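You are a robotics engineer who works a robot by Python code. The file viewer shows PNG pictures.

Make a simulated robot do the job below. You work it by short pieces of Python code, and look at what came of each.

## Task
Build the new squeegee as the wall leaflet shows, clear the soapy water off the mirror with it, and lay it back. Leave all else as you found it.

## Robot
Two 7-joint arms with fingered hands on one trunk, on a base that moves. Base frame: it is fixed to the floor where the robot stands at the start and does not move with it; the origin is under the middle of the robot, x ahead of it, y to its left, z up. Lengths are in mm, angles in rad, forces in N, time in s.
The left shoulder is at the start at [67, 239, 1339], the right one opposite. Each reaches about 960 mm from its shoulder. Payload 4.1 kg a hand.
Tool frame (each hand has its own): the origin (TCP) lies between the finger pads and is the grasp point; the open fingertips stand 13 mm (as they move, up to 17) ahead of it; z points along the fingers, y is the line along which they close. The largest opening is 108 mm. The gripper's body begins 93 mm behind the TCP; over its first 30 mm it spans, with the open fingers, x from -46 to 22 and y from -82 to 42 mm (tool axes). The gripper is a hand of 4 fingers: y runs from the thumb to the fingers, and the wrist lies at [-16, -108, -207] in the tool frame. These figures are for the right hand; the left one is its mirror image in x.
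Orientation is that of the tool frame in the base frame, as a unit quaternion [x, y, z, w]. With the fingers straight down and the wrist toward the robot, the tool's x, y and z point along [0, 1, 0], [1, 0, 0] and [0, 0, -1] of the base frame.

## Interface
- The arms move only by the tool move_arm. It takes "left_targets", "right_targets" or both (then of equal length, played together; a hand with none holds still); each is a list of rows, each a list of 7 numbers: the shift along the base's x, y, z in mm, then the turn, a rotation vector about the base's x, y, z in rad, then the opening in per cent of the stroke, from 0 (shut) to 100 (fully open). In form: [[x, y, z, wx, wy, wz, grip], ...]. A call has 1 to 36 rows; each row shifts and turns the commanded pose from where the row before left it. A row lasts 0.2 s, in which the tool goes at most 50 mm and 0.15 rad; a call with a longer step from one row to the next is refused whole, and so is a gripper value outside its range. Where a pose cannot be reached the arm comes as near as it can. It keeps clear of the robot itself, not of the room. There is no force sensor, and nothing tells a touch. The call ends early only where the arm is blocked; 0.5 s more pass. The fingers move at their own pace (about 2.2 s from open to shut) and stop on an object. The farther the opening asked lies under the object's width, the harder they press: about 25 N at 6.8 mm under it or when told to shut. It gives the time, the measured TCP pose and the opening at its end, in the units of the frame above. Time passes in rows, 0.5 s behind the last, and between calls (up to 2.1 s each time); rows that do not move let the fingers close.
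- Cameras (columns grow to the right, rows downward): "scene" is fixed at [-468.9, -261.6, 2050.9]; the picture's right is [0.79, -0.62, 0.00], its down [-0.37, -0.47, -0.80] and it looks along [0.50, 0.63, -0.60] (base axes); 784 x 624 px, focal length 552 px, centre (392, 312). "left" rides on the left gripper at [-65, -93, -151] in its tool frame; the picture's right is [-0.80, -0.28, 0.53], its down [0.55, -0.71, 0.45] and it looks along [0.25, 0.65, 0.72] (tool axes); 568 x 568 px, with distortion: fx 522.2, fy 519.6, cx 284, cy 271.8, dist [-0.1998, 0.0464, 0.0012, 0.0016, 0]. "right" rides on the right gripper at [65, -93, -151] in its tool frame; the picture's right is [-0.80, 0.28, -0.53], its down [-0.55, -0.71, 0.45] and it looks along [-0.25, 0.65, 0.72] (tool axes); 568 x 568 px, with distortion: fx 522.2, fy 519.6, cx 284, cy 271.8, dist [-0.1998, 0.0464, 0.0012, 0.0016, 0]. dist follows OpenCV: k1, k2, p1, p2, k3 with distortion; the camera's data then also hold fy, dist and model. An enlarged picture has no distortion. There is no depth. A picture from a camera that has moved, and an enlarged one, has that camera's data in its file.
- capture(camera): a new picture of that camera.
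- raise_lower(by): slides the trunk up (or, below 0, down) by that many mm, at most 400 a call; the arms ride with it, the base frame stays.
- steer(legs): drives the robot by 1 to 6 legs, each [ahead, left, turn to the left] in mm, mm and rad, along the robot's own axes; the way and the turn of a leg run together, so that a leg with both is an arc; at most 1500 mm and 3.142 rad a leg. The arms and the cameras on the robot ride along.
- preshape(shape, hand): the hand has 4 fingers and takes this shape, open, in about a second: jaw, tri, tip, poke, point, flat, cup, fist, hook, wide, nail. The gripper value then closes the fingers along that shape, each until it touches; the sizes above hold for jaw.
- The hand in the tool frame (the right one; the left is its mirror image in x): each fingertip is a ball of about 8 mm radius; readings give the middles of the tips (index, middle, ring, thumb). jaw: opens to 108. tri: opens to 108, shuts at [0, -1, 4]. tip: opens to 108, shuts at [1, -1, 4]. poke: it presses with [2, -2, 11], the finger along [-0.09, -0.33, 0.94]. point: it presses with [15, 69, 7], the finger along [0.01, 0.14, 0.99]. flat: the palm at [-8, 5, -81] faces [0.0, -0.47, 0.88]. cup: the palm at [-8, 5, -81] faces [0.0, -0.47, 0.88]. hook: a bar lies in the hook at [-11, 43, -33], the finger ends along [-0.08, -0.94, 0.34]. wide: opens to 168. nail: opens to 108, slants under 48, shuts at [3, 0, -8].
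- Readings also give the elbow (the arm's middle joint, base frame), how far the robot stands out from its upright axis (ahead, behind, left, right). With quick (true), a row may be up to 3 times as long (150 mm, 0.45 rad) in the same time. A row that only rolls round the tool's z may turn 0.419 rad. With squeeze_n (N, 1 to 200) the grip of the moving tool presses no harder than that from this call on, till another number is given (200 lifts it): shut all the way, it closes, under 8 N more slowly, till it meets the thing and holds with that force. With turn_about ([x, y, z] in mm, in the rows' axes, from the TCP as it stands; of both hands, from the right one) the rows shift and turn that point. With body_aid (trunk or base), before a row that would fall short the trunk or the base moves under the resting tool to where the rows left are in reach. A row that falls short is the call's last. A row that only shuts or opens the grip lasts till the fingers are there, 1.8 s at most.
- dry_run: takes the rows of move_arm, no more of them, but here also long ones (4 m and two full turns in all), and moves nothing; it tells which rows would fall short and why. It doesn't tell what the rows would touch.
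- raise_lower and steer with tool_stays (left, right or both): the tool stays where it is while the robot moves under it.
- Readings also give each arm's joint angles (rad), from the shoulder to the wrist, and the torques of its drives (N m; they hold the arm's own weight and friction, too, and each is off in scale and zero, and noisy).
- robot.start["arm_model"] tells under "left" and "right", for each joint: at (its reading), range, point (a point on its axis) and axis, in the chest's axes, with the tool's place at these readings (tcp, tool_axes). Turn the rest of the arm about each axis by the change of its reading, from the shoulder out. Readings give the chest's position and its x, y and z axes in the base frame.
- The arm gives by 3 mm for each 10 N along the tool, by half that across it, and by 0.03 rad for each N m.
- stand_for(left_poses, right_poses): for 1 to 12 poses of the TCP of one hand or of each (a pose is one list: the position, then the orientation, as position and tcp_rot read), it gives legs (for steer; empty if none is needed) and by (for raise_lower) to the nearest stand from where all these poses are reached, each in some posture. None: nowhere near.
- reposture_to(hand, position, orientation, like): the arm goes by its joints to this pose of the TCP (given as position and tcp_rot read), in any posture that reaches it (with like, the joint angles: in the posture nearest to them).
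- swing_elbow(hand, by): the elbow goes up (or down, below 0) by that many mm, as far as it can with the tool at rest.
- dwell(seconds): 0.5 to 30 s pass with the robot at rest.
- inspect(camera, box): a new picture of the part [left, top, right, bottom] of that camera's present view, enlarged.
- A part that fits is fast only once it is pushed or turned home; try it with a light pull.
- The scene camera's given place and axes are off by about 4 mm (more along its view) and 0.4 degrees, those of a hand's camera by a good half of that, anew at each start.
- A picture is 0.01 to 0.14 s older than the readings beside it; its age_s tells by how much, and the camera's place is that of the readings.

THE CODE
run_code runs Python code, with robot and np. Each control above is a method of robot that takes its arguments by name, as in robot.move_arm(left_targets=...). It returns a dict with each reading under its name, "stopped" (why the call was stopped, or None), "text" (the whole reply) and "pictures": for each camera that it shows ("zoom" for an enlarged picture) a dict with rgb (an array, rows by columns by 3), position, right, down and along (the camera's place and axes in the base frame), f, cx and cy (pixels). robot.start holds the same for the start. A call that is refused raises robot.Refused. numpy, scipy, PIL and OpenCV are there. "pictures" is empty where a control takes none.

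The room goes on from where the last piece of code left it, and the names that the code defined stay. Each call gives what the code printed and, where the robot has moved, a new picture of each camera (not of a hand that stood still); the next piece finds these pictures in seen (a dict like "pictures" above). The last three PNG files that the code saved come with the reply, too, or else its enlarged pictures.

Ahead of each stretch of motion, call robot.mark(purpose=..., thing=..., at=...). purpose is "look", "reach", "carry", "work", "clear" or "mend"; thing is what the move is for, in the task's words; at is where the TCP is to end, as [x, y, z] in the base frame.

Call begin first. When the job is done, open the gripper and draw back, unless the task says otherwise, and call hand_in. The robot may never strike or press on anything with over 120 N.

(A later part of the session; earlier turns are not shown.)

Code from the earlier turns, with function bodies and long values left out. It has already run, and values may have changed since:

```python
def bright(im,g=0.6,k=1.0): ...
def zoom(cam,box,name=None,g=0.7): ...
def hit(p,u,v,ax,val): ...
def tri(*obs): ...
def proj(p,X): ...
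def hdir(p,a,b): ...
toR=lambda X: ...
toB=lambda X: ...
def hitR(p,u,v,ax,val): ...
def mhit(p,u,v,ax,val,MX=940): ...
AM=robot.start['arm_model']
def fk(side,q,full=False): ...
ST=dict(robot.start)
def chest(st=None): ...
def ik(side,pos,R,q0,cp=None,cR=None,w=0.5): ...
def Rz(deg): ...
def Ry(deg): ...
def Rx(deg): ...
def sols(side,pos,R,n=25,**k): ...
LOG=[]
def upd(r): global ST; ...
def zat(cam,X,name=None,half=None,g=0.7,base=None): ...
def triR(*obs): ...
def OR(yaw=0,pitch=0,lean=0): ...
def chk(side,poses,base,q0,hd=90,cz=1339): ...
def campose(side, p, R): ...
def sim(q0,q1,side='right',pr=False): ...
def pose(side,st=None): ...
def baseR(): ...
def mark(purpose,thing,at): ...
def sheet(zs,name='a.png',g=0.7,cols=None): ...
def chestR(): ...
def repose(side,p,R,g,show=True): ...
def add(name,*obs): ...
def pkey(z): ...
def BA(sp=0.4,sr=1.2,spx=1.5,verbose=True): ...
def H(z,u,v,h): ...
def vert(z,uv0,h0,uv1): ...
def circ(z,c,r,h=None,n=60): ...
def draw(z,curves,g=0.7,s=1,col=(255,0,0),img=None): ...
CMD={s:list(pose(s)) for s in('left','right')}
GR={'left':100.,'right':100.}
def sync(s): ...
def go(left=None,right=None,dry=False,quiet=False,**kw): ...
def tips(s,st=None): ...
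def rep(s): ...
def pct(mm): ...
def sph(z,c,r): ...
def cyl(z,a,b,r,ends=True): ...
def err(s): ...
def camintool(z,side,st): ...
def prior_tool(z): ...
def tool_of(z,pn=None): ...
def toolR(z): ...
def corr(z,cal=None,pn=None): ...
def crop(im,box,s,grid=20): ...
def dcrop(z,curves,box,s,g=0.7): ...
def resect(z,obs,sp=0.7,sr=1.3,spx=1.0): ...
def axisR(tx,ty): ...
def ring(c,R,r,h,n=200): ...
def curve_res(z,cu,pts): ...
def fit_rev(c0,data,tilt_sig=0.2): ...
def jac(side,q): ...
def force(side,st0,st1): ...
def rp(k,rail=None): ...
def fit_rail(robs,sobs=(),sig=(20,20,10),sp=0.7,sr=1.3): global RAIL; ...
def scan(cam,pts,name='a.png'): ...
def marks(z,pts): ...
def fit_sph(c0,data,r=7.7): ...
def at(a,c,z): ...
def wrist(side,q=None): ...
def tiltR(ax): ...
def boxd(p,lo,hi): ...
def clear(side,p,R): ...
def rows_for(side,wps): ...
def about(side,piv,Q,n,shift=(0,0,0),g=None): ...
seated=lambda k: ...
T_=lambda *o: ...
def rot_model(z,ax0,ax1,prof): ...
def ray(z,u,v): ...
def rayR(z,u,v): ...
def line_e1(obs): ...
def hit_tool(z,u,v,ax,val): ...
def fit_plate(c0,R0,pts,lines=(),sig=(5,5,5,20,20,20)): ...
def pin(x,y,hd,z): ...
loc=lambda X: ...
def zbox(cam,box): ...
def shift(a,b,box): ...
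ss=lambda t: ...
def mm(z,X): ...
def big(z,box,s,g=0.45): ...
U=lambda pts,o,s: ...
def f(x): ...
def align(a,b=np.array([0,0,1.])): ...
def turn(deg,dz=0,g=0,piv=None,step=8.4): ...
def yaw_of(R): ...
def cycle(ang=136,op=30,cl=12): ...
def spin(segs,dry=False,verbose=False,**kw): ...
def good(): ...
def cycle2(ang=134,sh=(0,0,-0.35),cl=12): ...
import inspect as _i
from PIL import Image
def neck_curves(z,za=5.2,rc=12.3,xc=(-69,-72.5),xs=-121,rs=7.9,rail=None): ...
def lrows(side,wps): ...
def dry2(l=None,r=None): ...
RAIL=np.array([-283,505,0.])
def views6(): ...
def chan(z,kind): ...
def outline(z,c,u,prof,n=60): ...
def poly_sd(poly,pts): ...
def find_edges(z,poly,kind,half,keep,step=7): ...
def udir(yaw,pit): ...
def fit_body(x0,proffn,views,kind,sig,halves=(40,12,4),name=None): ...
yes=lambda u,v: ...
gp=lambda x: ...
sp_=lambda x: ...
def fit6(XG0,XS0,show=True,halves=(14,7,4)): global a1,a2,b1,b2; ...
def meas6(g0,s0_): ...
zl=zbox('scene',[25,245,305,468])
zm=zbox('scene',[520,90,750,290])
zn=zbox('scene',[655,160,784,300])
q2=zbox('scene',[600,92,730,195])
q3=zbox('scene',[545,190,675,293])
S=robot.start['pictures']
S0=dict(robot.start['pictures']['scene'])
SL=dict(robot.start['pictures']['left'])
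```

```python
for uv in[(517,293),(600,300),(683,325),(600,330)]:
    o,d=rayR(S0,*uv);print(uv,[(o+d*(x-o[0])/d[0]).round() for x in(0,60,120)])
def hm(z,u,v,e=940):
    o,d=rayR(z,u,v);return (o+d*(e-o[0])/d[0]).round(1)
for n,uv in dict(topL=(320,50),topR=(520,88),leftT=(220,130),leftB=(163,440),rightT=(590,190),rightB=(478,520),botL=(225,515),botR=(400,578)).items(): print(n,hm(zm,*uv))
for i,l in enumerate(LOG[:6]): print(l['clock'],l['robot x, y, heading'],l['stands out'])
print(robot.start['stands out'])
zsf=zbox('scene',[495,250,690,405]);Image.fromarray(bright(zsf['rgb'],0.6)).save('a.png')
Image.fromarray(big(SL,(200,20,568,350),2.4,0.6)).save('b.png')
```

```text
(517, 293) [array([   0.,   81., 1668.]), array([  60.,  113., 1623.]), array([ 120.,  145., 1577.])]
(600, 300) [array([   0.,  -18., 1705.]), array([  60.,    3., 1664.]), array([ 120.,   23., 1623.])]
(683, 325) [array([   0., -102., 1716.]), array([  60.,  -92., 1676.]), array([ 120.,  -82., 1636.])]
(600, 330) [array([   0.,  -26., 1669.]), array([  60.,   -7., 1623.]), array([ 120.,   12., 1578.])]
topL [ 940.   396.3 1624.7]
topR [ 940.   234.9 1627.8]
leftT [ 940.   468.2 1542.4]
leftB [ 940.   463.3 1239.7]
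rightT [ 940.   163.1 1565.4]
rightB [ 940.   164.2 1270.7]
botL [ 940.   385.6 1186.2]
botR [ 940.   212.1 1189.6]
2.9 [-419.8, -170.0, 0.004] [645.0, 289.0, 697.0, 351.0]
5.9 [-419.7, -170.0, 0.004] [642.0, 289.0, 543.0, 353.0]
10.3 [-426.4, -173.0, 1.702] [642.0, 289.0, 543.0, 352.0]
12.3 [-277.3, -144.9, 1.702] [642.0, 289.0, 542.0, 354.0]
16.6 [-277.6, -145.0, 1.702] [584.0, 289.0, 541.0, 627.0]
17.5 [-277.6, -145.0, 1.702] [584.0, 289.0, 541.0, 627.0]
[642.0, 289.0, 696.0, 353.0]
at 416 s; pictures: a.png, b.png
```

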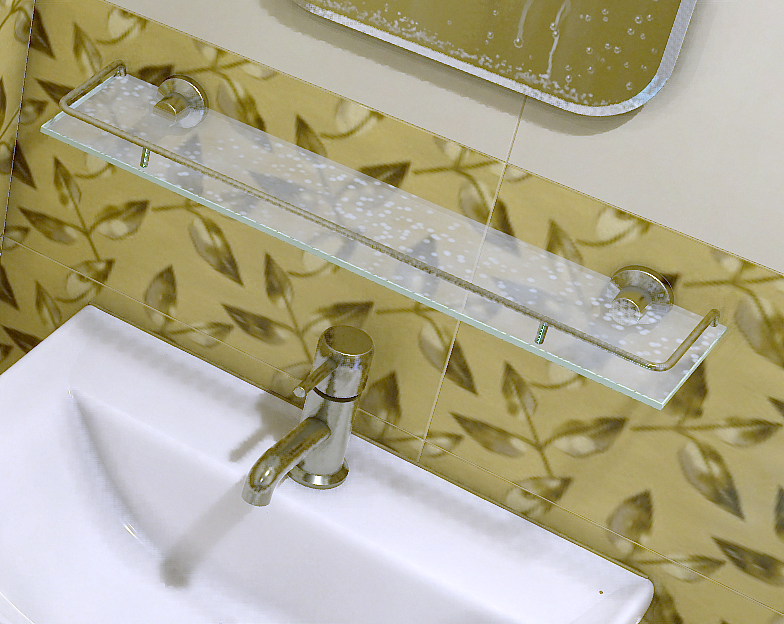

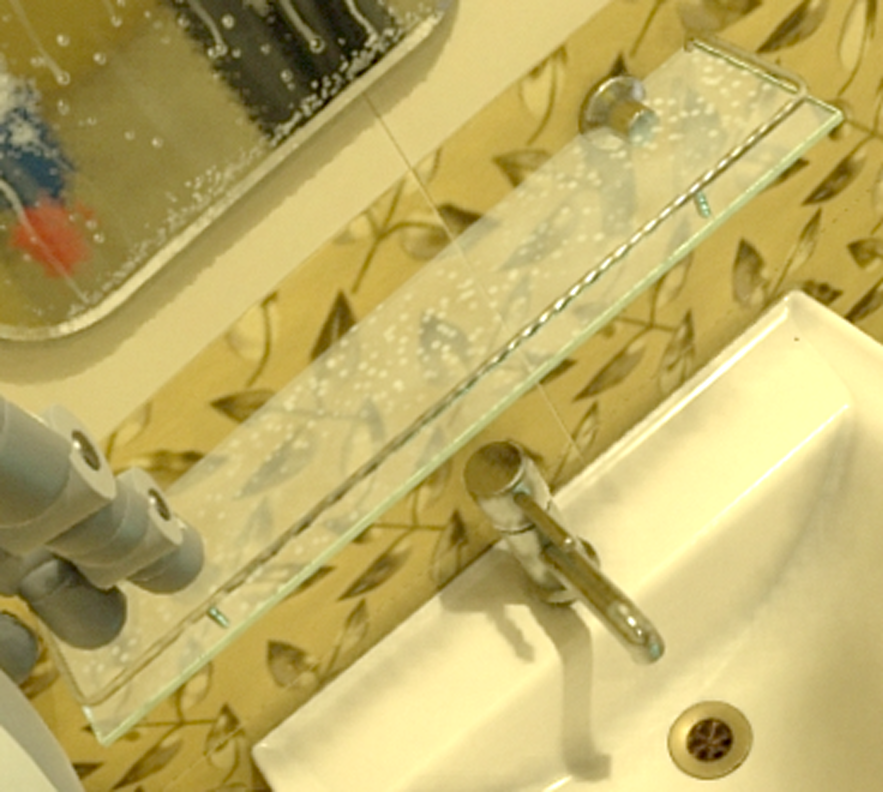

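```python
uL=lambda u,v:((u+.5)/2.4-.5+200,(v+.5)/2.4-.5+20)
for n,a,b in[('postL top',(146,148),(213,608)),('postL bot',(144,166),(226,624)),('postR top',(543,322),(698,192)),('postR bot',(539,343),(706,215)),('cL',(41,127),(104,744)),('cR',(662,408),(841,117)),('sinkL',(90,305),(253,748)),('sinkR',(652,580),(793,292)),('tap',(346,340),(494,468))]:
    print(n,T_((zsf,*a),(SL,*uL(*b))))
LIP=np.array([22,0,-7.]);TL=np.array([-84,0,6.]);RGR=OR(0,0,-6)
def wpose(y,z,th,e=940,yaw=0):
    Rq=Rz(yaw)@Ry(-(90-th));return np.array([e,y,z])+Rq@(TL-LIP),Rq@RGR
print(Ry(-52)@[1,0,0],wpose(369,1630,38))
rg=np.array(AM['left']['range'])
def path(y): return [wpose(y,z,th) for z,th in zip(np.linspace(1630,1185,5),np.linspace(38,56,5))]
def evalb(base,hd,cz,q0,verbose=False):
    cp=np.array([base[0]+0,base[1],cz]);cR=Rz(hd);q=np.array(q0);mm=9;em=0;ey=-1e9
    for p,R in path(369)+path(257):
        q,e=ik('left',p,R,q,cp=cp,cR=cR,w=1);T,A,pts,ax=fk('left',q,True)
        m=np.min(np.minimum(q-rg[:,0],rg[:,1]-q));mm=min(mm,m);em=max(em,e);el=cp+cR@pts[3];ey=max(ey,el[1])
        if verbose: print(q.round(2),round(m,2),el.round(),(cp+cR@pts[5]).round())
    return round(mm,2),round(em,1),round(ey)
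for b,hd,cz in[((150,-70),0,1339),((150,-70),0,1430),((100,-100),10,1430),((60,-30),0,1430)]:
    S_=sols('left',*wpose(369,1630,38),n=30,cp=np.array([b[0],b[1],cz]),cR=Rz(hd))
    print(b,hd,cz)
    for q,el,m in S_[::3]: print('  ',q.round(2),(np.array([b[0],b[1],cz])+Rz(hd)@el).round(),round(m,2))
```

```text
postL top (array([ 837.46,  478.44, 1079.32]), array([0.79, 0.79]))
postL bot (array([ 844.06,  481.38, 1057.23]), array([0.07, 0.07]))
postR top (array([ 837.51,  159.1 , 1079.37]), array([0.67, 0.67]))
postR bot (array([ 840.22,  157.98, 1059.5 ]), array([0.71, 0.71]))
cL (array([ 835.25,  571.84, 1057.54]), array([0.03, 0.03]))
cR (array([ 834.85,   67.74, 1055.29]), array([0.52, 0.52]))
sinkL (array([955.24, 564.67, 809.84]), array([0.2, 0.2]))
sinkR (array([952.27,  53.96, 812.85]), array([0.23, 0.23]))
tap (array([903.1 , 312.85, 939.55]), array([0.98, 0.98]))
[0.62 0.   0.79] (array([ 864.5 ,  369.  , 1554.47]), array([[-0.53,  0.  ,  0.85],
       [ 0.  ,  1.  , -0.  ],
       [-0.85,  0.  , -0.53]]))
(150, -70) 0 1339
   [ 1.29  0.67 -0.06  1.6  -0.12 -1.99  1.72] [ 590.  311. 1330.] 0.02
   [ 1.58  0.05  0.97  1.81  2.17  1.55 -2.45] [ 615.   88. 1361.] 0.45
   [ 1.67  0.01  0.92  1.45 -1.1  -1.43  1.01] [ 608.   62. 1393.] 0.42
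   [ 1.76 -0.04  1.08  1.44 -1.21 -1.32  0.97] [ 598.   38. 1418.] 0.37
   [ 1.9   1.38 -1.24  1.48 -2.23  1.59 -0.88] [ 426.  445. 1538.] 0.42
   [-0.63  2.55  0.91  1.27 -1.8   1.2  -0.79] [ 371.  377. 1617.] 0.02
   [-0.63  2.55  0.91  1.27 -1.8   1.2  -0.79] [ 371.  377. 1617.] 0.02
   [-0.55  2.55  0.71  1.68  1.23 -1.18  2.79] [ 358.  378. 1624.] 0.02
   [ 2.54  1.32 -2.37  1.83  1.11 -1.25  2.85] [ 369.  405. 1633.] 0.16
(150, -70) 0 1430
   [ 1.15  0.3   0.58  1.9   2.58  1.82 -2.11] [ 596.  218. 1322.] 0.19
   [ 1.09  0.52  0.05  1.73 -0.28 -1.92  1.65] [ 581.  288. 1330.] 0.09
   [ 1.06  0.8  -0.21  1.8   0.07 -1.97  1.99] [ 545.  375. 1362.] 0.04
   [ 1.12  1.06 -0.15  1.72 -2.81  1.9  -1.21] [ 501.  441. 1431.] 0.05
   [ 1.56  1.4  -0.98  1.66 -2.36  1.62 -0.78] [ 434.  470. 1566.] 0.38
   [-0.73  2.46  0.78  1.84  1.02 -1.21  2.98] [ 372.  409. 1679.] 0.02
   [ 2.41 -0.04  2.39  1.97  2.25  0.39  2.98] [ 492.  -24. 1684.] 0.02
   [ 2.41 -0.04  2.39  1.97  2.25  0.39  2.98] [ 492.  -24. 1684.] 0.02
   [-0.65  2.55  0.77  1.46 -1.87  1.11 -0.53] [ 375.  381. 1702.] 0.02
(100, -100) 10 1430
   [ 1.24  0.36 -0.02  1.37 -0.27 -1.66  1.73] [ 503.  256. 1364.] 0.35
   [ 1.44 -0.07  0.93  1.6   2.32  1.37 -2.23] [ 524.  106. 1388.] 0.33
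   [ 1.96 -0.21  1.7   1.23 -1.5  -0.81  1.07] [ 498.    8. 1538.] 0.19
   [ 1.62  1.06 -0.98  1.3  -2.45  1.46 -0.91] [ 398.  413. 1556.] 0.42
   [ 1.92  1.12 -1.75  1.61  0.87 -1.28  2.81] [ 370.  403. 1624.] 0.2
   [ 2.34 -0.01  2.55  1.28 -2.35 -0.31  1.35] [ 449.   21. 1665.] 0.02
(60, -30) 0 1430
   [ 1.29  0.14  0.67  1.63  2.39  1.55 -2.04] [ 520.  184. 1358.] 0.46
   [ 1.2   0.49 -0.08  1.42 -0.26 -1.75  1.83] [ 509.  301. 1364.] 0.26
   [ 1.47 -0.03  0.8   1.3  -1.03 -1.31  1.31] [ 517.  106. 1405.] 0.37
   [ 1.26  0.88 -0.61  1.53  0.27 -1.78  2.28] [ 468.  411. 1432.] 0.23
   [ 1.44  1.09 -1.    1.6   0.56 -1.68  2.55] [ 436.  449. 1505.] 0.33
   [ 1.57  1.13 -0.93  1.36 -2.51  1.59 -0.87] [ 423.  449. 1549.] 0.35
   [ 2.18 -0.12  2.12  1.7   1.82  0.52 -2.65] [ 447.   11. 1610.] 0.28
   [ 2.13  1.14 -1.92  1.3  -2.05  1.24 -0.58] [ 384.  410. 1674.] 0.65
at 416 s; pictures: none, as the robot has not moved
```

```python
RGR=OR(0,0,-8)
def path(y): return [wpose(y,z,th) for z,th in zip(np.linspace(1635,1185,5),np.linspace(38,56,5))]
q0=[1.2,0.6,-0.4,1.4,0.0,-1.6,1.9]
for b,hd,cz in[((60,-100),10,1430),((60,-100),10,1339),((30,-100),10,1339),((60,-60),5,1339),((30,-60),0,1339),((0,0),0,1339),((30,-100),10,1430),((60,-120),20,1339)]:
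    print(b,hd,cz,evalb(b,hd,cz,q0))
evalb((60,-100),10,1339,q0,True);print();evalb((60,-100),10,1430,q0,True)
```

```text
(60, -100) 10 1430 (np.float64(0.28), np.float64(0.0), 320)
(60, -100) 10 1339 (np.float64(0.23), np.float64(0.0), 319)
(30, -100) 10 1339 (np.float64(0.32), np.float64(0.0), 306)
(60, -60) 5 1339 (np.float64(0.13), np.float64(0.0), 346)
(30, -60) 0 1339 (np.float64(0.17), np.float64(0.0), 339)
(0, 0) 0 1339 (np.float64(0.2), np.float64(0.0), 358)
(30, -100) 10 1430 (np.float64(0.37), np.float64(0.0), 307)
(60, -120) 20 1339 (np.float64(0.38), np.float64(0.0), 289)
[ 1.5   0.57 -0.37  1.08  0.07 -1.57  1.95] 0.43 [ 459.  290. 1392.] [ 677.  261. 1649.]
[ 1.3   0.56 -0.36  1.26  0.04 -1.63  1.98] 0.38 [ 449.  309. 1314.] [ 679.  261. 1557.]
[ 1.13  0.54 -0.38  1.35  0.01 -1.63  2.01] 0.38 [ 430.  318. 1247.] [ 683.  261. 1465.]
[ 0.98  0.51 -0.42  1.36 -0.02 -1.58  2.05] 0.43 [ 407.  319. 1193.] [ 688.  261. 1372.]
[ 0.87  0.47 -0.47  1.3  -0.05 -1.49  2.1 ] 0.52 [ 386.  312. 1152.] [ 694.  261. 1279.]
[ 1.55  0.42 -0.43  1.13 -0.   -1.72  2.05] 0.29 [ 478.  235. 1390.] [ 677.  149. 1649.]
[ 1.35  0.41 -0.44  1.3  -0.04 -1.78  2.07] 0.23 [ 471.  252. 1312.] [ 679.  149. 1557.]
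[ 1.18  0.39 -0.47  1.39 -0.07 -1.78  2.11] 0.23 [ 453.  261. 1244.] [ 683.  149. 1465.]
[ 1.03  0.37 -0.52  1.4  -0.1  -1.73  2.15] 0.28 [ 430.  264. 1188.] [ 688.  149. 1372.]
[ 0.91  0.34 -0.57  1.34 -0.12 -1.64  2.2 ] 0.36 [ 406.  260. 1145.] [ 694.  149. 1279.]

[ 1.3   0.55 -0.36  1.26  0.01 -1.57  2.02] 0.43 [ 449.  309. 1404.] [ 677.  261. 1649.]
[ 1.12  0.53 -0.37  1.36 -0.02 -1.58  2.05] 0.43 [ 429.  318. 1337.] [ 679.  261. 1557.]
[ 0.97  0.51 -0.41  1.38 -0.06 -1.53  2.09] 0.48 [ 405.  320. 1282.] [ 683.  261. 1465.]
[ 0.86  0.47 -0.46  1.32 -0.09 -1.45  2.14] 0.56 [ 382.  314. 1239.] [ 688.  261. 1372.]
[ 0.79  0.43 -0.52  1.18 -0.12 -1.33  2.19] 0.68 [ 367.  301. 1210.] [ 694.  261. 1279.]
[ 1.34  0.4  -0.42  1.3  -0.09 -1.72  2.1 ] 0.29 [ 472.  250. 1401.] [ 677.  149. 1649.]
[ 1.17  0.38 -0.45  1.4  -0.12 -1.72  2.13] 0.28 [ 453.  259. 1332.] [ 679.  149. 1557.]
[ 1.02  0.36 -0.5   1.42 -0.15 -1.68  2.17] 0.32 [ 428.  263. 1275.] [ 683.  149. 1465.]
[ 0.9   0.33 -0.55  1.36 -0.18 -1.6   2.23] 0.4 [ 403.  260. 1231.] [ 688.  149. 1372.]
[ 0.82  0.3  -0.61  1.23 -0.2  -1.49  2.29] 0.52 [ 383.  250. 1200.] [ 694.  149. 1279.]
at 416 s; pictures: none, as the robot has not moved
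```

```python
pl,Rl=CMD['left'];pr,Rr=CMD['right']
hov=np.array([-283-84-6,503.5,862.])
L=[(pl,Rl,pct(40),1),(pl+[2,0,14],Rl,pct(44),1),(pl+[4,0,34],Rl,pct(48),1),(pl+[4,0,34],Rl,pct(48),3),(hov,RGR,pct(48),8)]
prest=np.array([5,330,950.]);Rrest=OR(15,20,0)
Rw=[(pr,Rr,None,1),(pr+[0,0,-4],Rr,None,2),(pr+[0,0,-4],Rr,pct(36),1),(pr+[2,0,40],Rr,pct(36),2),(pr+[90,-40,90],OR(4,8,10),pct(36),3),(prest,Rrest,pct(36),6)]
go(left=L,right=Rw,dry=True)
chk('right',{'a':(pr+[90,-40,90],OR(4,8,10)),'rest':(prest,Rrest)},chestR()[0][:2],ST['right_joint angles'],hd=89)
```

```text
16 rows; every row is in reach
left fingertips at the last pose, as now bent (base frame): [[-438.0, 460.0, 859.0], [-456.0, 457.0, 858.0], [-481.0, 431.0, 928.0], [-443.0, 424.0, 859.0]]
right fingertips at the last pose, as now bent (base frame): [[-58.0, 336.0, 950.0], [-40.0, 342.0, 951.0], [-9.0, 311.0, 1015.0], [-39.0, 314.0, 942.0]]
a          [ 0.35  0.42 -0.9   1.96 -0.04 -1.25  1.09] err 0.0 marg 0.55 elb [  73.  122. 1009.] wr [-177.  333. 1095.] a6 [0.5  0.68 0.54]
rest       [-0.29  1.02 -0.54  2.35 -0.17 -0.68  0.98] err 0.0 marg 0.17 elb [ 262. -105. 1129.] wr [  65.  168. 1108.] a6 [0.43 0.58 0.69]
at 416 s; pictures: scene
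```

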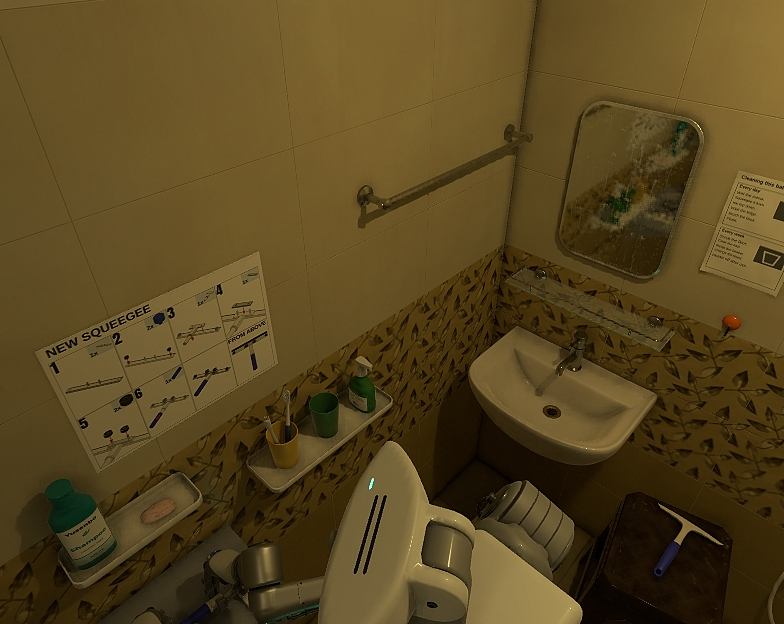

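```python
BT=np.array([45,-115.]);HT=18.
def body2room(pb,Rb,base,hd): return np.r_[base,0]+Rz(hd)@np.array(pb,float),Rz(hd-90)@Rb
b0,h0=baseR();print(b0,h0)
for pb,Rb in[((520,-260,1060),OR(42,70,0)),((540,-230,1040),OR(40,70,0)),((560,-230,1020),OR(38,72,0))]:
    p_,R_=body2room(pb,Rb,b0,h0);chk('right',{'rest':(p_,R_)},chestR()[0][:2],ST['right_joint angles'],hd=89)
    p2,R2=body2room(pb,Rb,BT,HT);c=p2+R2@[65,-93,-151];A=R2@np.array([[-.8,.28,-.53],[-.55,-.71,.45],[-.25,.65,.72]]).T
    print(p2.round(),[((lambda d:(284+522*d[0]/d[2],272+520*d[1]/d[2]))(A.T@(np.array(X)-c))) for X in[(940,469,1632),(940,157,1632),(940,157,1190),(940,469,1190)]].__repr__().replace('np.float64',''))
```

```text
[-295.98 -102.38] 89.01741673126611
rest       [-0.2   0.7  -0.28  1.9  -0.15  0.54  0.79] err 0.0 marg 0.61 elb [ 186.  -84. 1042.] wr [ 137.  249. 1029.] a6 [0.67 0.31 0.68]
[ 620. -202. 1060.] [((237.92722196086936), (107.5558984662321)), ((371.61544495601566), (90.67348929889883)), ((241.65569584236587), (325.1294755117822)), ((113.57168017898653), (291.02648759736945))]
rest       [-0.16  0.62 -0.33  1.86 -0.16  0.48  0.72] err 0.0 marg 0.65 elb [ 159.  -68. 1020.] wr [ 102.  264. 1009.] a6 [0.71 0.32 0.63]
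[ 630. -167. 1040.] [((242.3516857915383), (86.45341335294174)), ((384.5270248127068), (69.42393897740712)), ((253.2668128996355), (306.72673839654914)), ((114.46844058284182), (272.37949082404714))]
rest       [-0.12  0.55 -0.33  1.76 -0.14  0.54  0.65] err 0.0 marg 0.75 elb [ 138.  -54. 1006.] wr [ 95. 280. 981.] a6 [0.75 0.32 0.57]
[ 649. -161. 1020.] [((225.26790210995793), (76.38241440104161)), ((369.3955216861085), (58.80252105488205)), ((238.94917515764547), (290.7355898225442)), ((93.60082997300887), (260.2914530971502))]
at 416 s; pictures: none, as the robot has not moved
```

```python
prest,Rrest=body2room((540,-230,1040),OR(33,70,0),b0,h0);print(prest)
Rw=[(pr,Rr,None,1),(pr+[0,0,-4],Rr,None,2),(pr+[0,0,-4],Rr,pct(36),1),(pr+[2,0,40],Rr,pct(36),2),(pr+[100,-35,100],OR(8,14,10),pct(36),3),(prest,Rrest,pct(36),8)]
L=[(pl,Rl,pct(40),1),(pl+[2,0,14],Rl,pct(44),1),(pl+[4,0,34],Rl,pct(48),1),(pl+[4,0,34],Rl,pct(48),4),(hov,RGR,pct(70),6)]
o=go(left=L,right=Rw,dry=True)
if 'every row' in o['text']:
    mark('clear','squeegee',hov)
    r=go(left=L,right=Rw)
    mark('reach','squeegee',[-367,504,817])
    r=upd(robot.preshape(shape='jaw',hand='left'));GR['left']=100;print(ST['left_fingertips'])
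    a1=zbox('left',[280,260,568,548]);sheet([a1],'a.png')
```

```text
[ -56.76  433.6  1040.  ]
17 rows; every row is in reach
left fingertips at the last pose, as now bent (base frame): [[-437.0, 459.0, 859.0], [-456.0, 456.0, 857.0], [-480.0, 430.0, 928.0], [-443.0, 423.0, 859.0]]
right fingertips at the last pose, as now bent (base frame): [[-133.0, 421.0, 1051.0], [-118.0, 432.0, 1050.0], [-56.0, 386.0, 1059.0], [-118.0, 418.0, 1024.0]]
left t 423.0 tcp [-374.47  502.27  863.1 ] err [-1.47 -1.23  1.1 ] rot err mrad [-0.98 -0.91  8.2 ] gap 67.6 
   q [ 0.59  0.61 -1.14  1.81  0.17 -1.19  1.43] tau [14.45  5.42  8.72  6.37 -2.29  0.65  0.09] elbow [-703.  207. 1079.]
right t 423.0 tcp [ -57.12  436.44 1039.3 ] err [-0.36  2.84 -0.7 ] rot err mrad [-1.02  1.2  -0.82] gap 38.6 
   q [-0.2   0.4  -0.17  1.86 -0.52  0.46  0.94] tau [ 5.83  7.04  3.55  9.03 -0.36  0.69  0.11] elbow [ 88. -87. 988.]
["left joints allow a turn about the tool's z of: [6.283, -1.222]", "right joints allow a turn about the tool's z of: [1.571, -4.014]"]
[[-8.2, 60.8, 4.3], [9.4, 61.5, 5.1], [29.3, 54.8, 1.3], [6.9, -61.1, 1.9]]
at 424 s; pictures: scene, right, left, a.png
```

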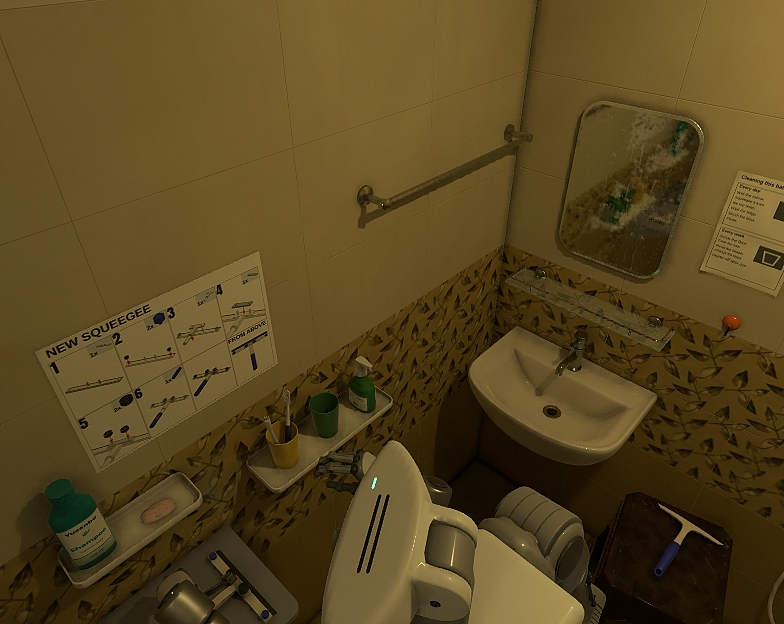

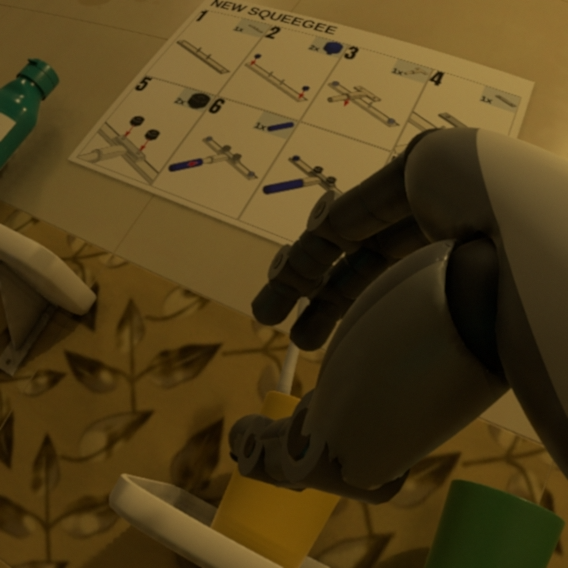

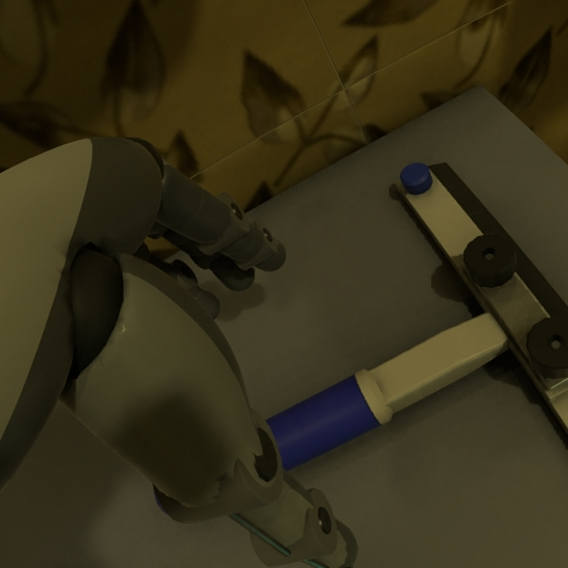

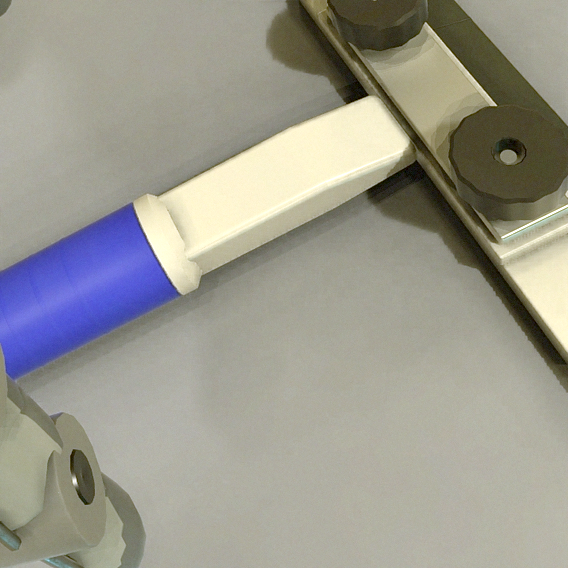

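```python
f1=zbox('left',[380,140,490,250]);f2=zbox('left',[448,225,568,345]);f3=zbox('left',[458,295,568,405]);f4=zbox('left',[300,350,420,470])
ks=['rFB','rFF','lipF','seamFo','seam2','seam3','stud1','stud2']
sheet([marks(f1,ks),marks(f2,ks),marks(f3,ks)],'a.png');sheet([draw(f4,neck_curves(f4))],'b.png')
```

```text
at 424 s; pictures: a.png, b.png
```

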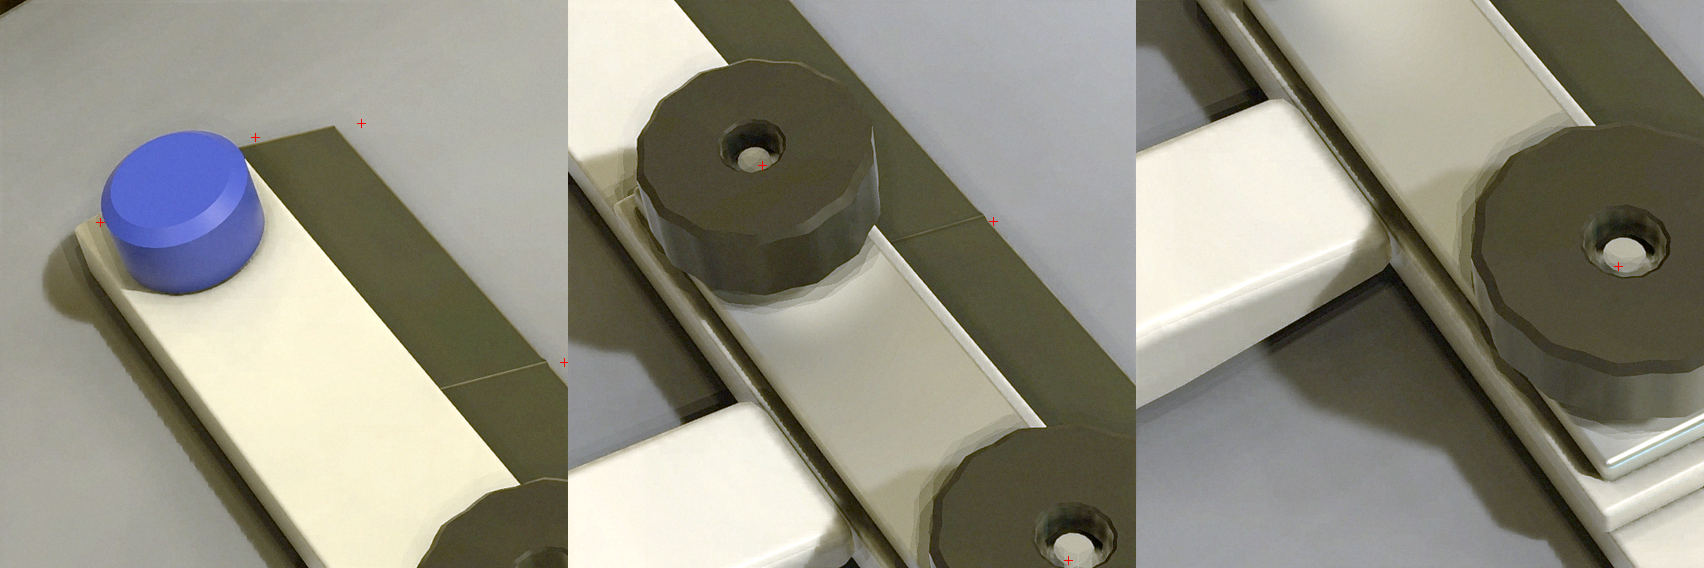

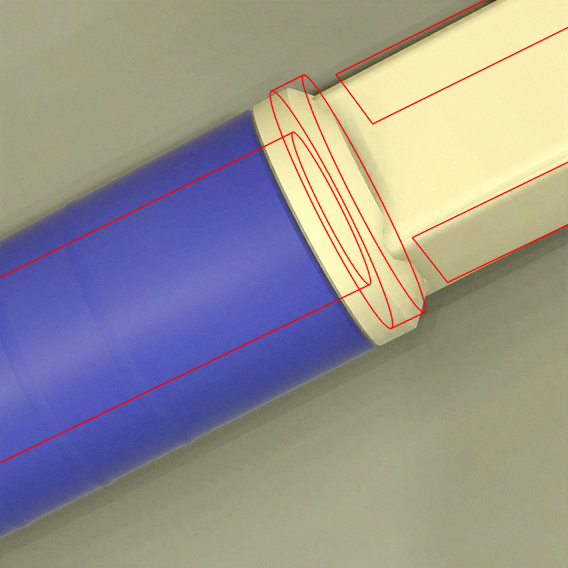

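```python
fit_rail([(f1,'rFB',76,229),(f1,'lipF',335,127),(f1,'seamFo',547,362),(f2,'seam2',417,215),(f2,'stud1',186,158),(f3,'stud2',487,254)])
print(toolR(f1)[0],CMD['left'][0])
sheet([draw(f4,neck_curves(f4))],'b.png')
RGq=Rz(RAIL[2])@OR(0,0,-7)
# tip middles at about the grip's axis
pg=rp([-86,0,4.8])-RGq@np.array([0,0.5,3.0])
T=pg+np.array([[-9,20,4],[10,20,4],[28,20,0],[1,-20,2.5]])@RGq.T;print(pg,T)
```

```text
left [-0.   -0.   -0.7   0.86 -0.16 -0.  ]
RAIL [-282.88  505.4     1.44] res [ 1.9  0.4  0.2 -0.2 -1.7 -1.2 -0.9 -1.1  0.4  3.2  0.2  0.3]
[-374.44  502.16  861.6 ] [-373.   503.5  862. ]
[-369.21  502.74  815.43] [[-360.29  522.97  812.56]
 [-379.14  522.49  810.24]
 [-397.49  522.03  812.02]
 [-369.39  482.73  812.83]]
at 424 s; pictures: b.png
```

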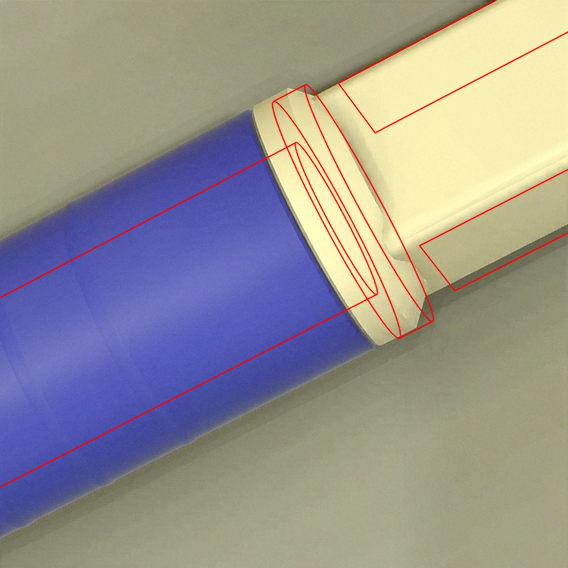

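```python
pg=pg+[1.0,0.8,0.9]
mark('reach','squeegee',pg)
r=go(left=[(pg+[0,0,20],RGq,pct(40),3),(pg,RGq,pct(40),3),(pg,RGq,pct(17),1),(pg,RGq,pct(17),1)],squeeze_n=200)
print(ST['left_fingertips'],tips('left').round(1))
g1=zbox('left',[220,270,420,470]);sheet([draw(g1,neck_curves(g1))],'a.png')
```

```text
left t 427.2 tcp [-369.44  502.12  815.2 ] err [-1.23 -1.42 -1.13] rot err mrad [-1.4  -4.32  9.05] gap 19.8 
   q [ 0.56  0.55 -1.18  1.69  0.1  -1.12  1.46] tau [14.58  4.66  8.93  7.35 -2.29  0.42  0.2 ] elbow [-684.  199. 1060.]
["left joints allow a turn about the tool's z of: [6.283, -1.92]"]
[[-7.6, 16.8, 3.6], [9.3, 17.1, 3.8], [28.3, 15.5, 0.3], [0.4, -17.9, 2.7]] [[-362.   519.2  812.6]
 [-378.8  518.9  810.2]
 [-398.   516.7  811.3]
 [-368.9  484.2  812.5]]
at 427 s; pictures: scene, left, a.png
```

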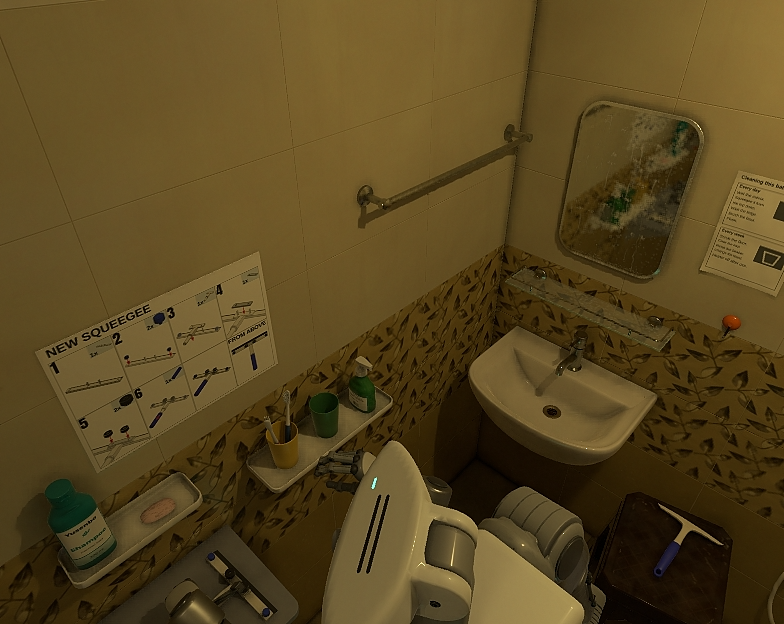

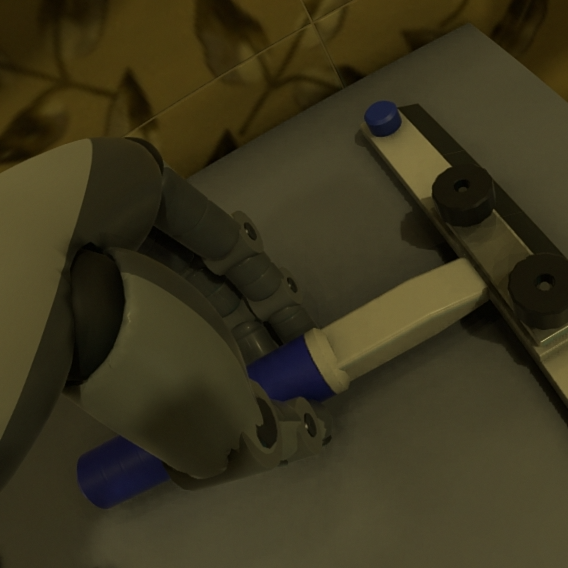

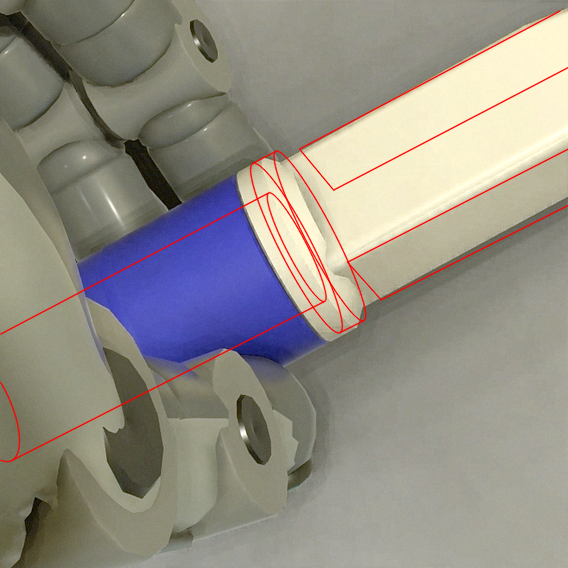

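```python
BXS=dict(end=[345,80,455,190],mid=[420,140,540,260],near=[468,230,568,330],col=[270,305,380,415],rear=[60,420,180,540])
def sqviews(): return {k:zbox('left',b) for k,b in BXS.items()}
V0=sqviews();stA=dict(ST)
pl,Rl=CMD['left']
mark('carry','squeegee to the mirror',pl+[0,-10,40])
r=go(left=[(pl+[0,0,14],Rl,None,2),(pl+[0,-12,40],Rl,None,2)])
V1=sqviews();print(ST['left_fingertips'],force('left',stA,ST))
sheet([V0['end'],V0['mid'],V0['near']],'a.png');sheet([V1['end'],V1['mid'],V1['near']],'b.png');sheet([V0['rear'],V1['rear']],'c.png')
```

```text
left t 428.5 tcp [-369.52  490.1   856.1 ] err [-1.31 -1.44 -0.23] rot err mrad [-1.4  -4.32  9.05] gap 19.3 
   q [ 0.56  0.58 -1.15  1.82  0.13 -1.23  1.45] tau [15.08  4.77  8.99  6.65 -2.3   0.63  0.16] elbow [-696.  199. 1071.]
["left joints allow a turn about the tool's z of: [6.283, -1.222]"]
[[-9.1, 17.5, 3.9], [9.7, 17.8, 3.8], [27.8, 15.0, 0.0], [0.4, -17.9, 2.7]] [-0.79 -2.11  1.87]
at 429 s; pictures: scene, left, a.png, b.png, c.png
```

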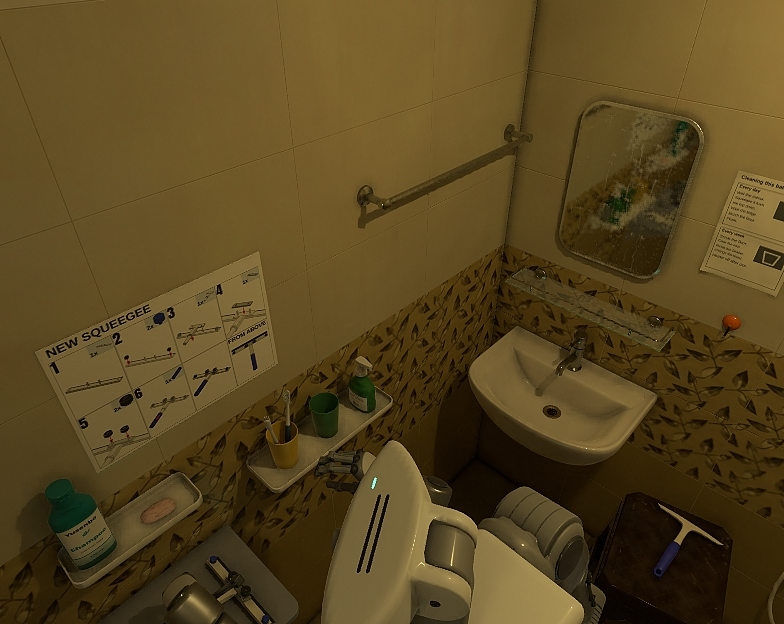

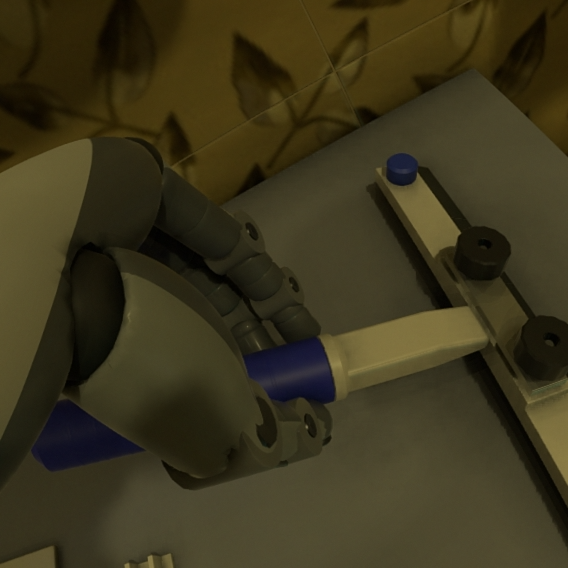

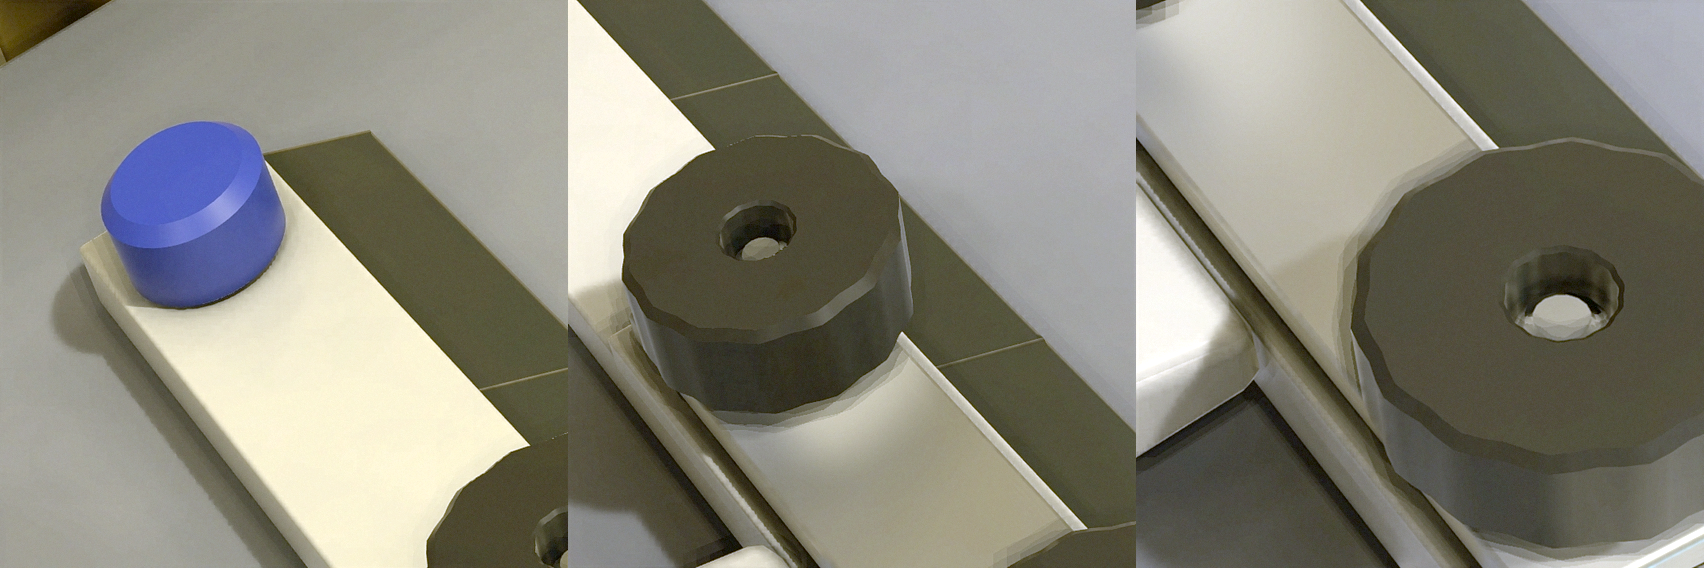

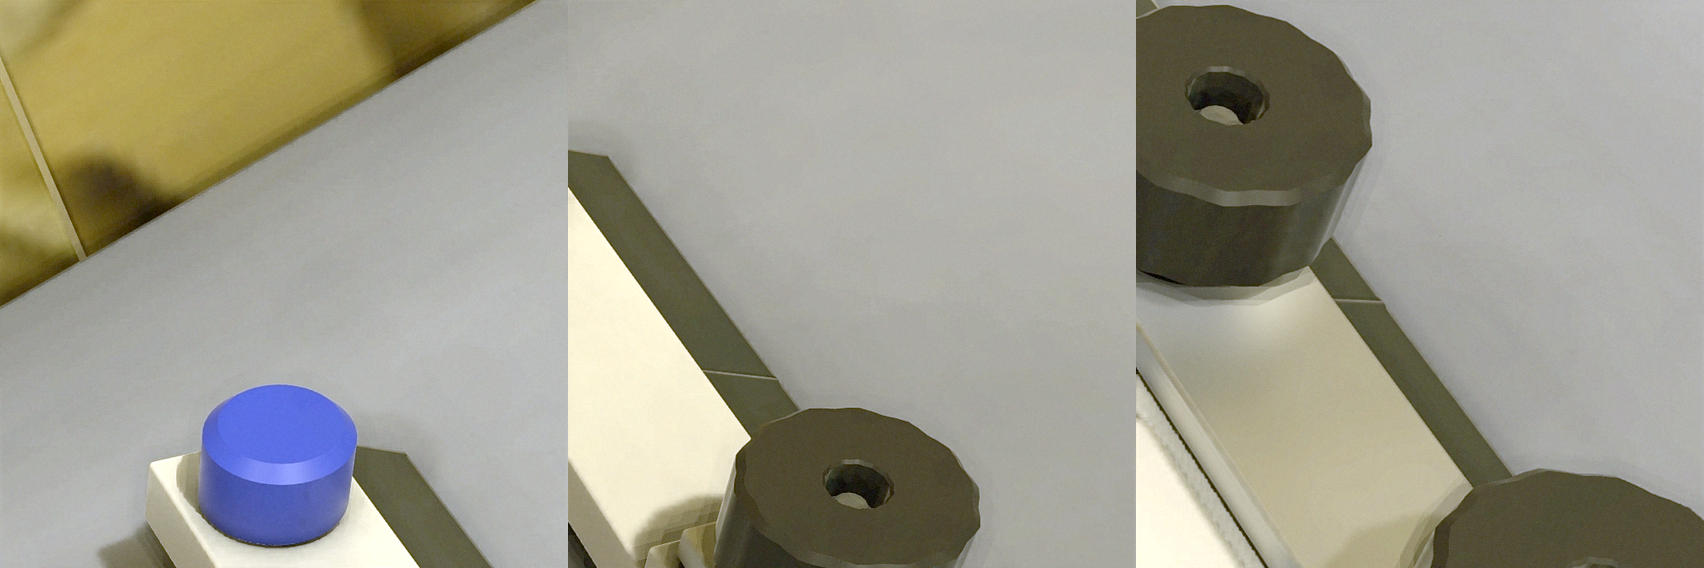

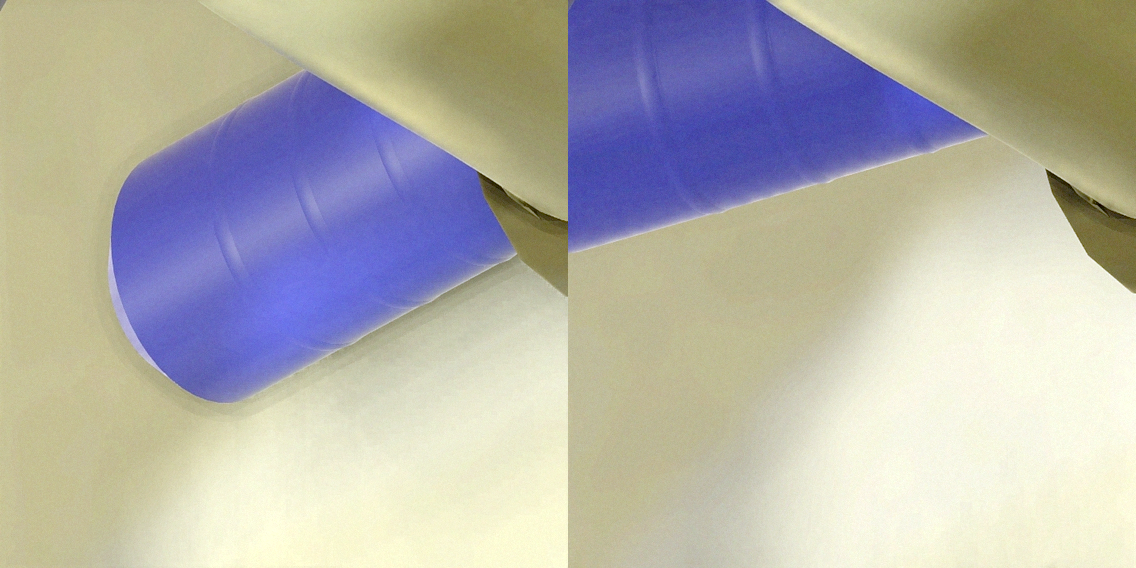

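```python
HC=np.array([0,10,-62.])   # where the handle's axis lies in the shut hook (tool)
def hookT(phi,X=-130):
    R=OR(0,-phi,0);return np.array([X,0,5.])-R@HC,R
def wposeH(y,z,th,phi,e=940,X=-130):
    t,R=hookT(phi,X);Rq=Ry(-(90-th));return np.array([e,y,z])+Rq@(t-LIP),Rq@R
for phi in(20,35):
  def path(y): return [wposeH(y,z,th,phi) for z,th in zip(np.linspace(1635,1185,5),(40,42,46,53,63))]
  for b,hd,cz in[((45,-115),18,1339),((45,-115),18,1430),((45,-40),10,1339),((45,-40),10,1430),((0,0),10,1339),((0,0),10,1430),((60,-60),25,1339),((60,-60),25,1430),((20,60),0,1430)]:
    print(phi,b,hd,cz,[float(v) for v in evalb(b,hd,cz,q0)])
```

```text
20 (45, -115) 18 1339 [0.47, 0.0, 287.0]
20 (45, -115) 18 1430 [0.49, 0.0, 286.0]
20 (45, -40) 10 1339 [0.3, 0.0, 342.0]
20 (45, -40) 10 1430 [0.32, 0.0, 343.0]
20 (0, 0) 10 1339 [0.44, 0.0, 344.0]
20 (0, 0) 10 1430 [0.47, 0.0, 345.0]
20 (60, -60) 25 1339 [0.4, 0.0, 313.0]
20 (60, -60) 25 1430 [0.35, 0.0, 313.0]
20 (20, 60) 0 1430 [0.23, 0.0, 393.0]
35 (45, -115) 18 1339 [0.49, 0.0, 294.0]
35 (45, -115) 18 1430 [0.51, 0.0, 293.0]
35 (45, -40) 10 1339 [0.32, 0.0, 346.0]
35 (45, -40) 10 1430 [0.36, 0.0, 350.0]
35 (0, 0) 10 1339 [0.48, 0.0, 353.0]
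35 (0, 0) 10 1430 [0.5, 0.0, 355.0]
35 (60, -60) 25 1339 [0.41, 0.0, 321.0]
35 (60, -60) 25 1430 [0.37, 0.0, 322.0]
35 (20, 60) 0 1430 [0.28, 0.0, 398.0]
at 429 s; pictures: none, as the robot has not moved
```

```python
pl,Rl=CMD['left']
mark('mend','squeegee',pl+[0,0,-38])
r=go(left=[(pl+[0,0,-38],Rl,None,4),(pl+[0,0,-38],Rl,pct(42),1),(pl+[-6,0,5],Rl,pct(42),2)])
f1=zbox('left',[380,140,490,250]);f2=zbox('left',[448,225,568,345]);f3=zbox('left',[458,295,568,405]);f4=zbox('left',[300,350,420,470])
ks=['rFB','rFF','lipF','seamFo','seam2','seam3','stud1','stud2']
sheet([marks(f1,ks),marks(f2,ks),marks(f3,ks)],'a.png')
```

```text
left t 431.7 tcp [-376.65  491.07  860.7 ] err [-2.45 -0.47 -0.63] rot err mrad [ 2.83 -0.58  9.31] gap 40.3 
   q [ 0.57  0.6  -1.15  1.84  0.13 -1.24  1.45] tau [14.58  4.98  8.75  7.49 -2.23  0.49 -0.01] elbow [-702.  200. 1077.]
["left joints allow a turn about the tool's z of: [6.283, -1.222]"]
at 432 s; pictures: scene, left, a.png
```

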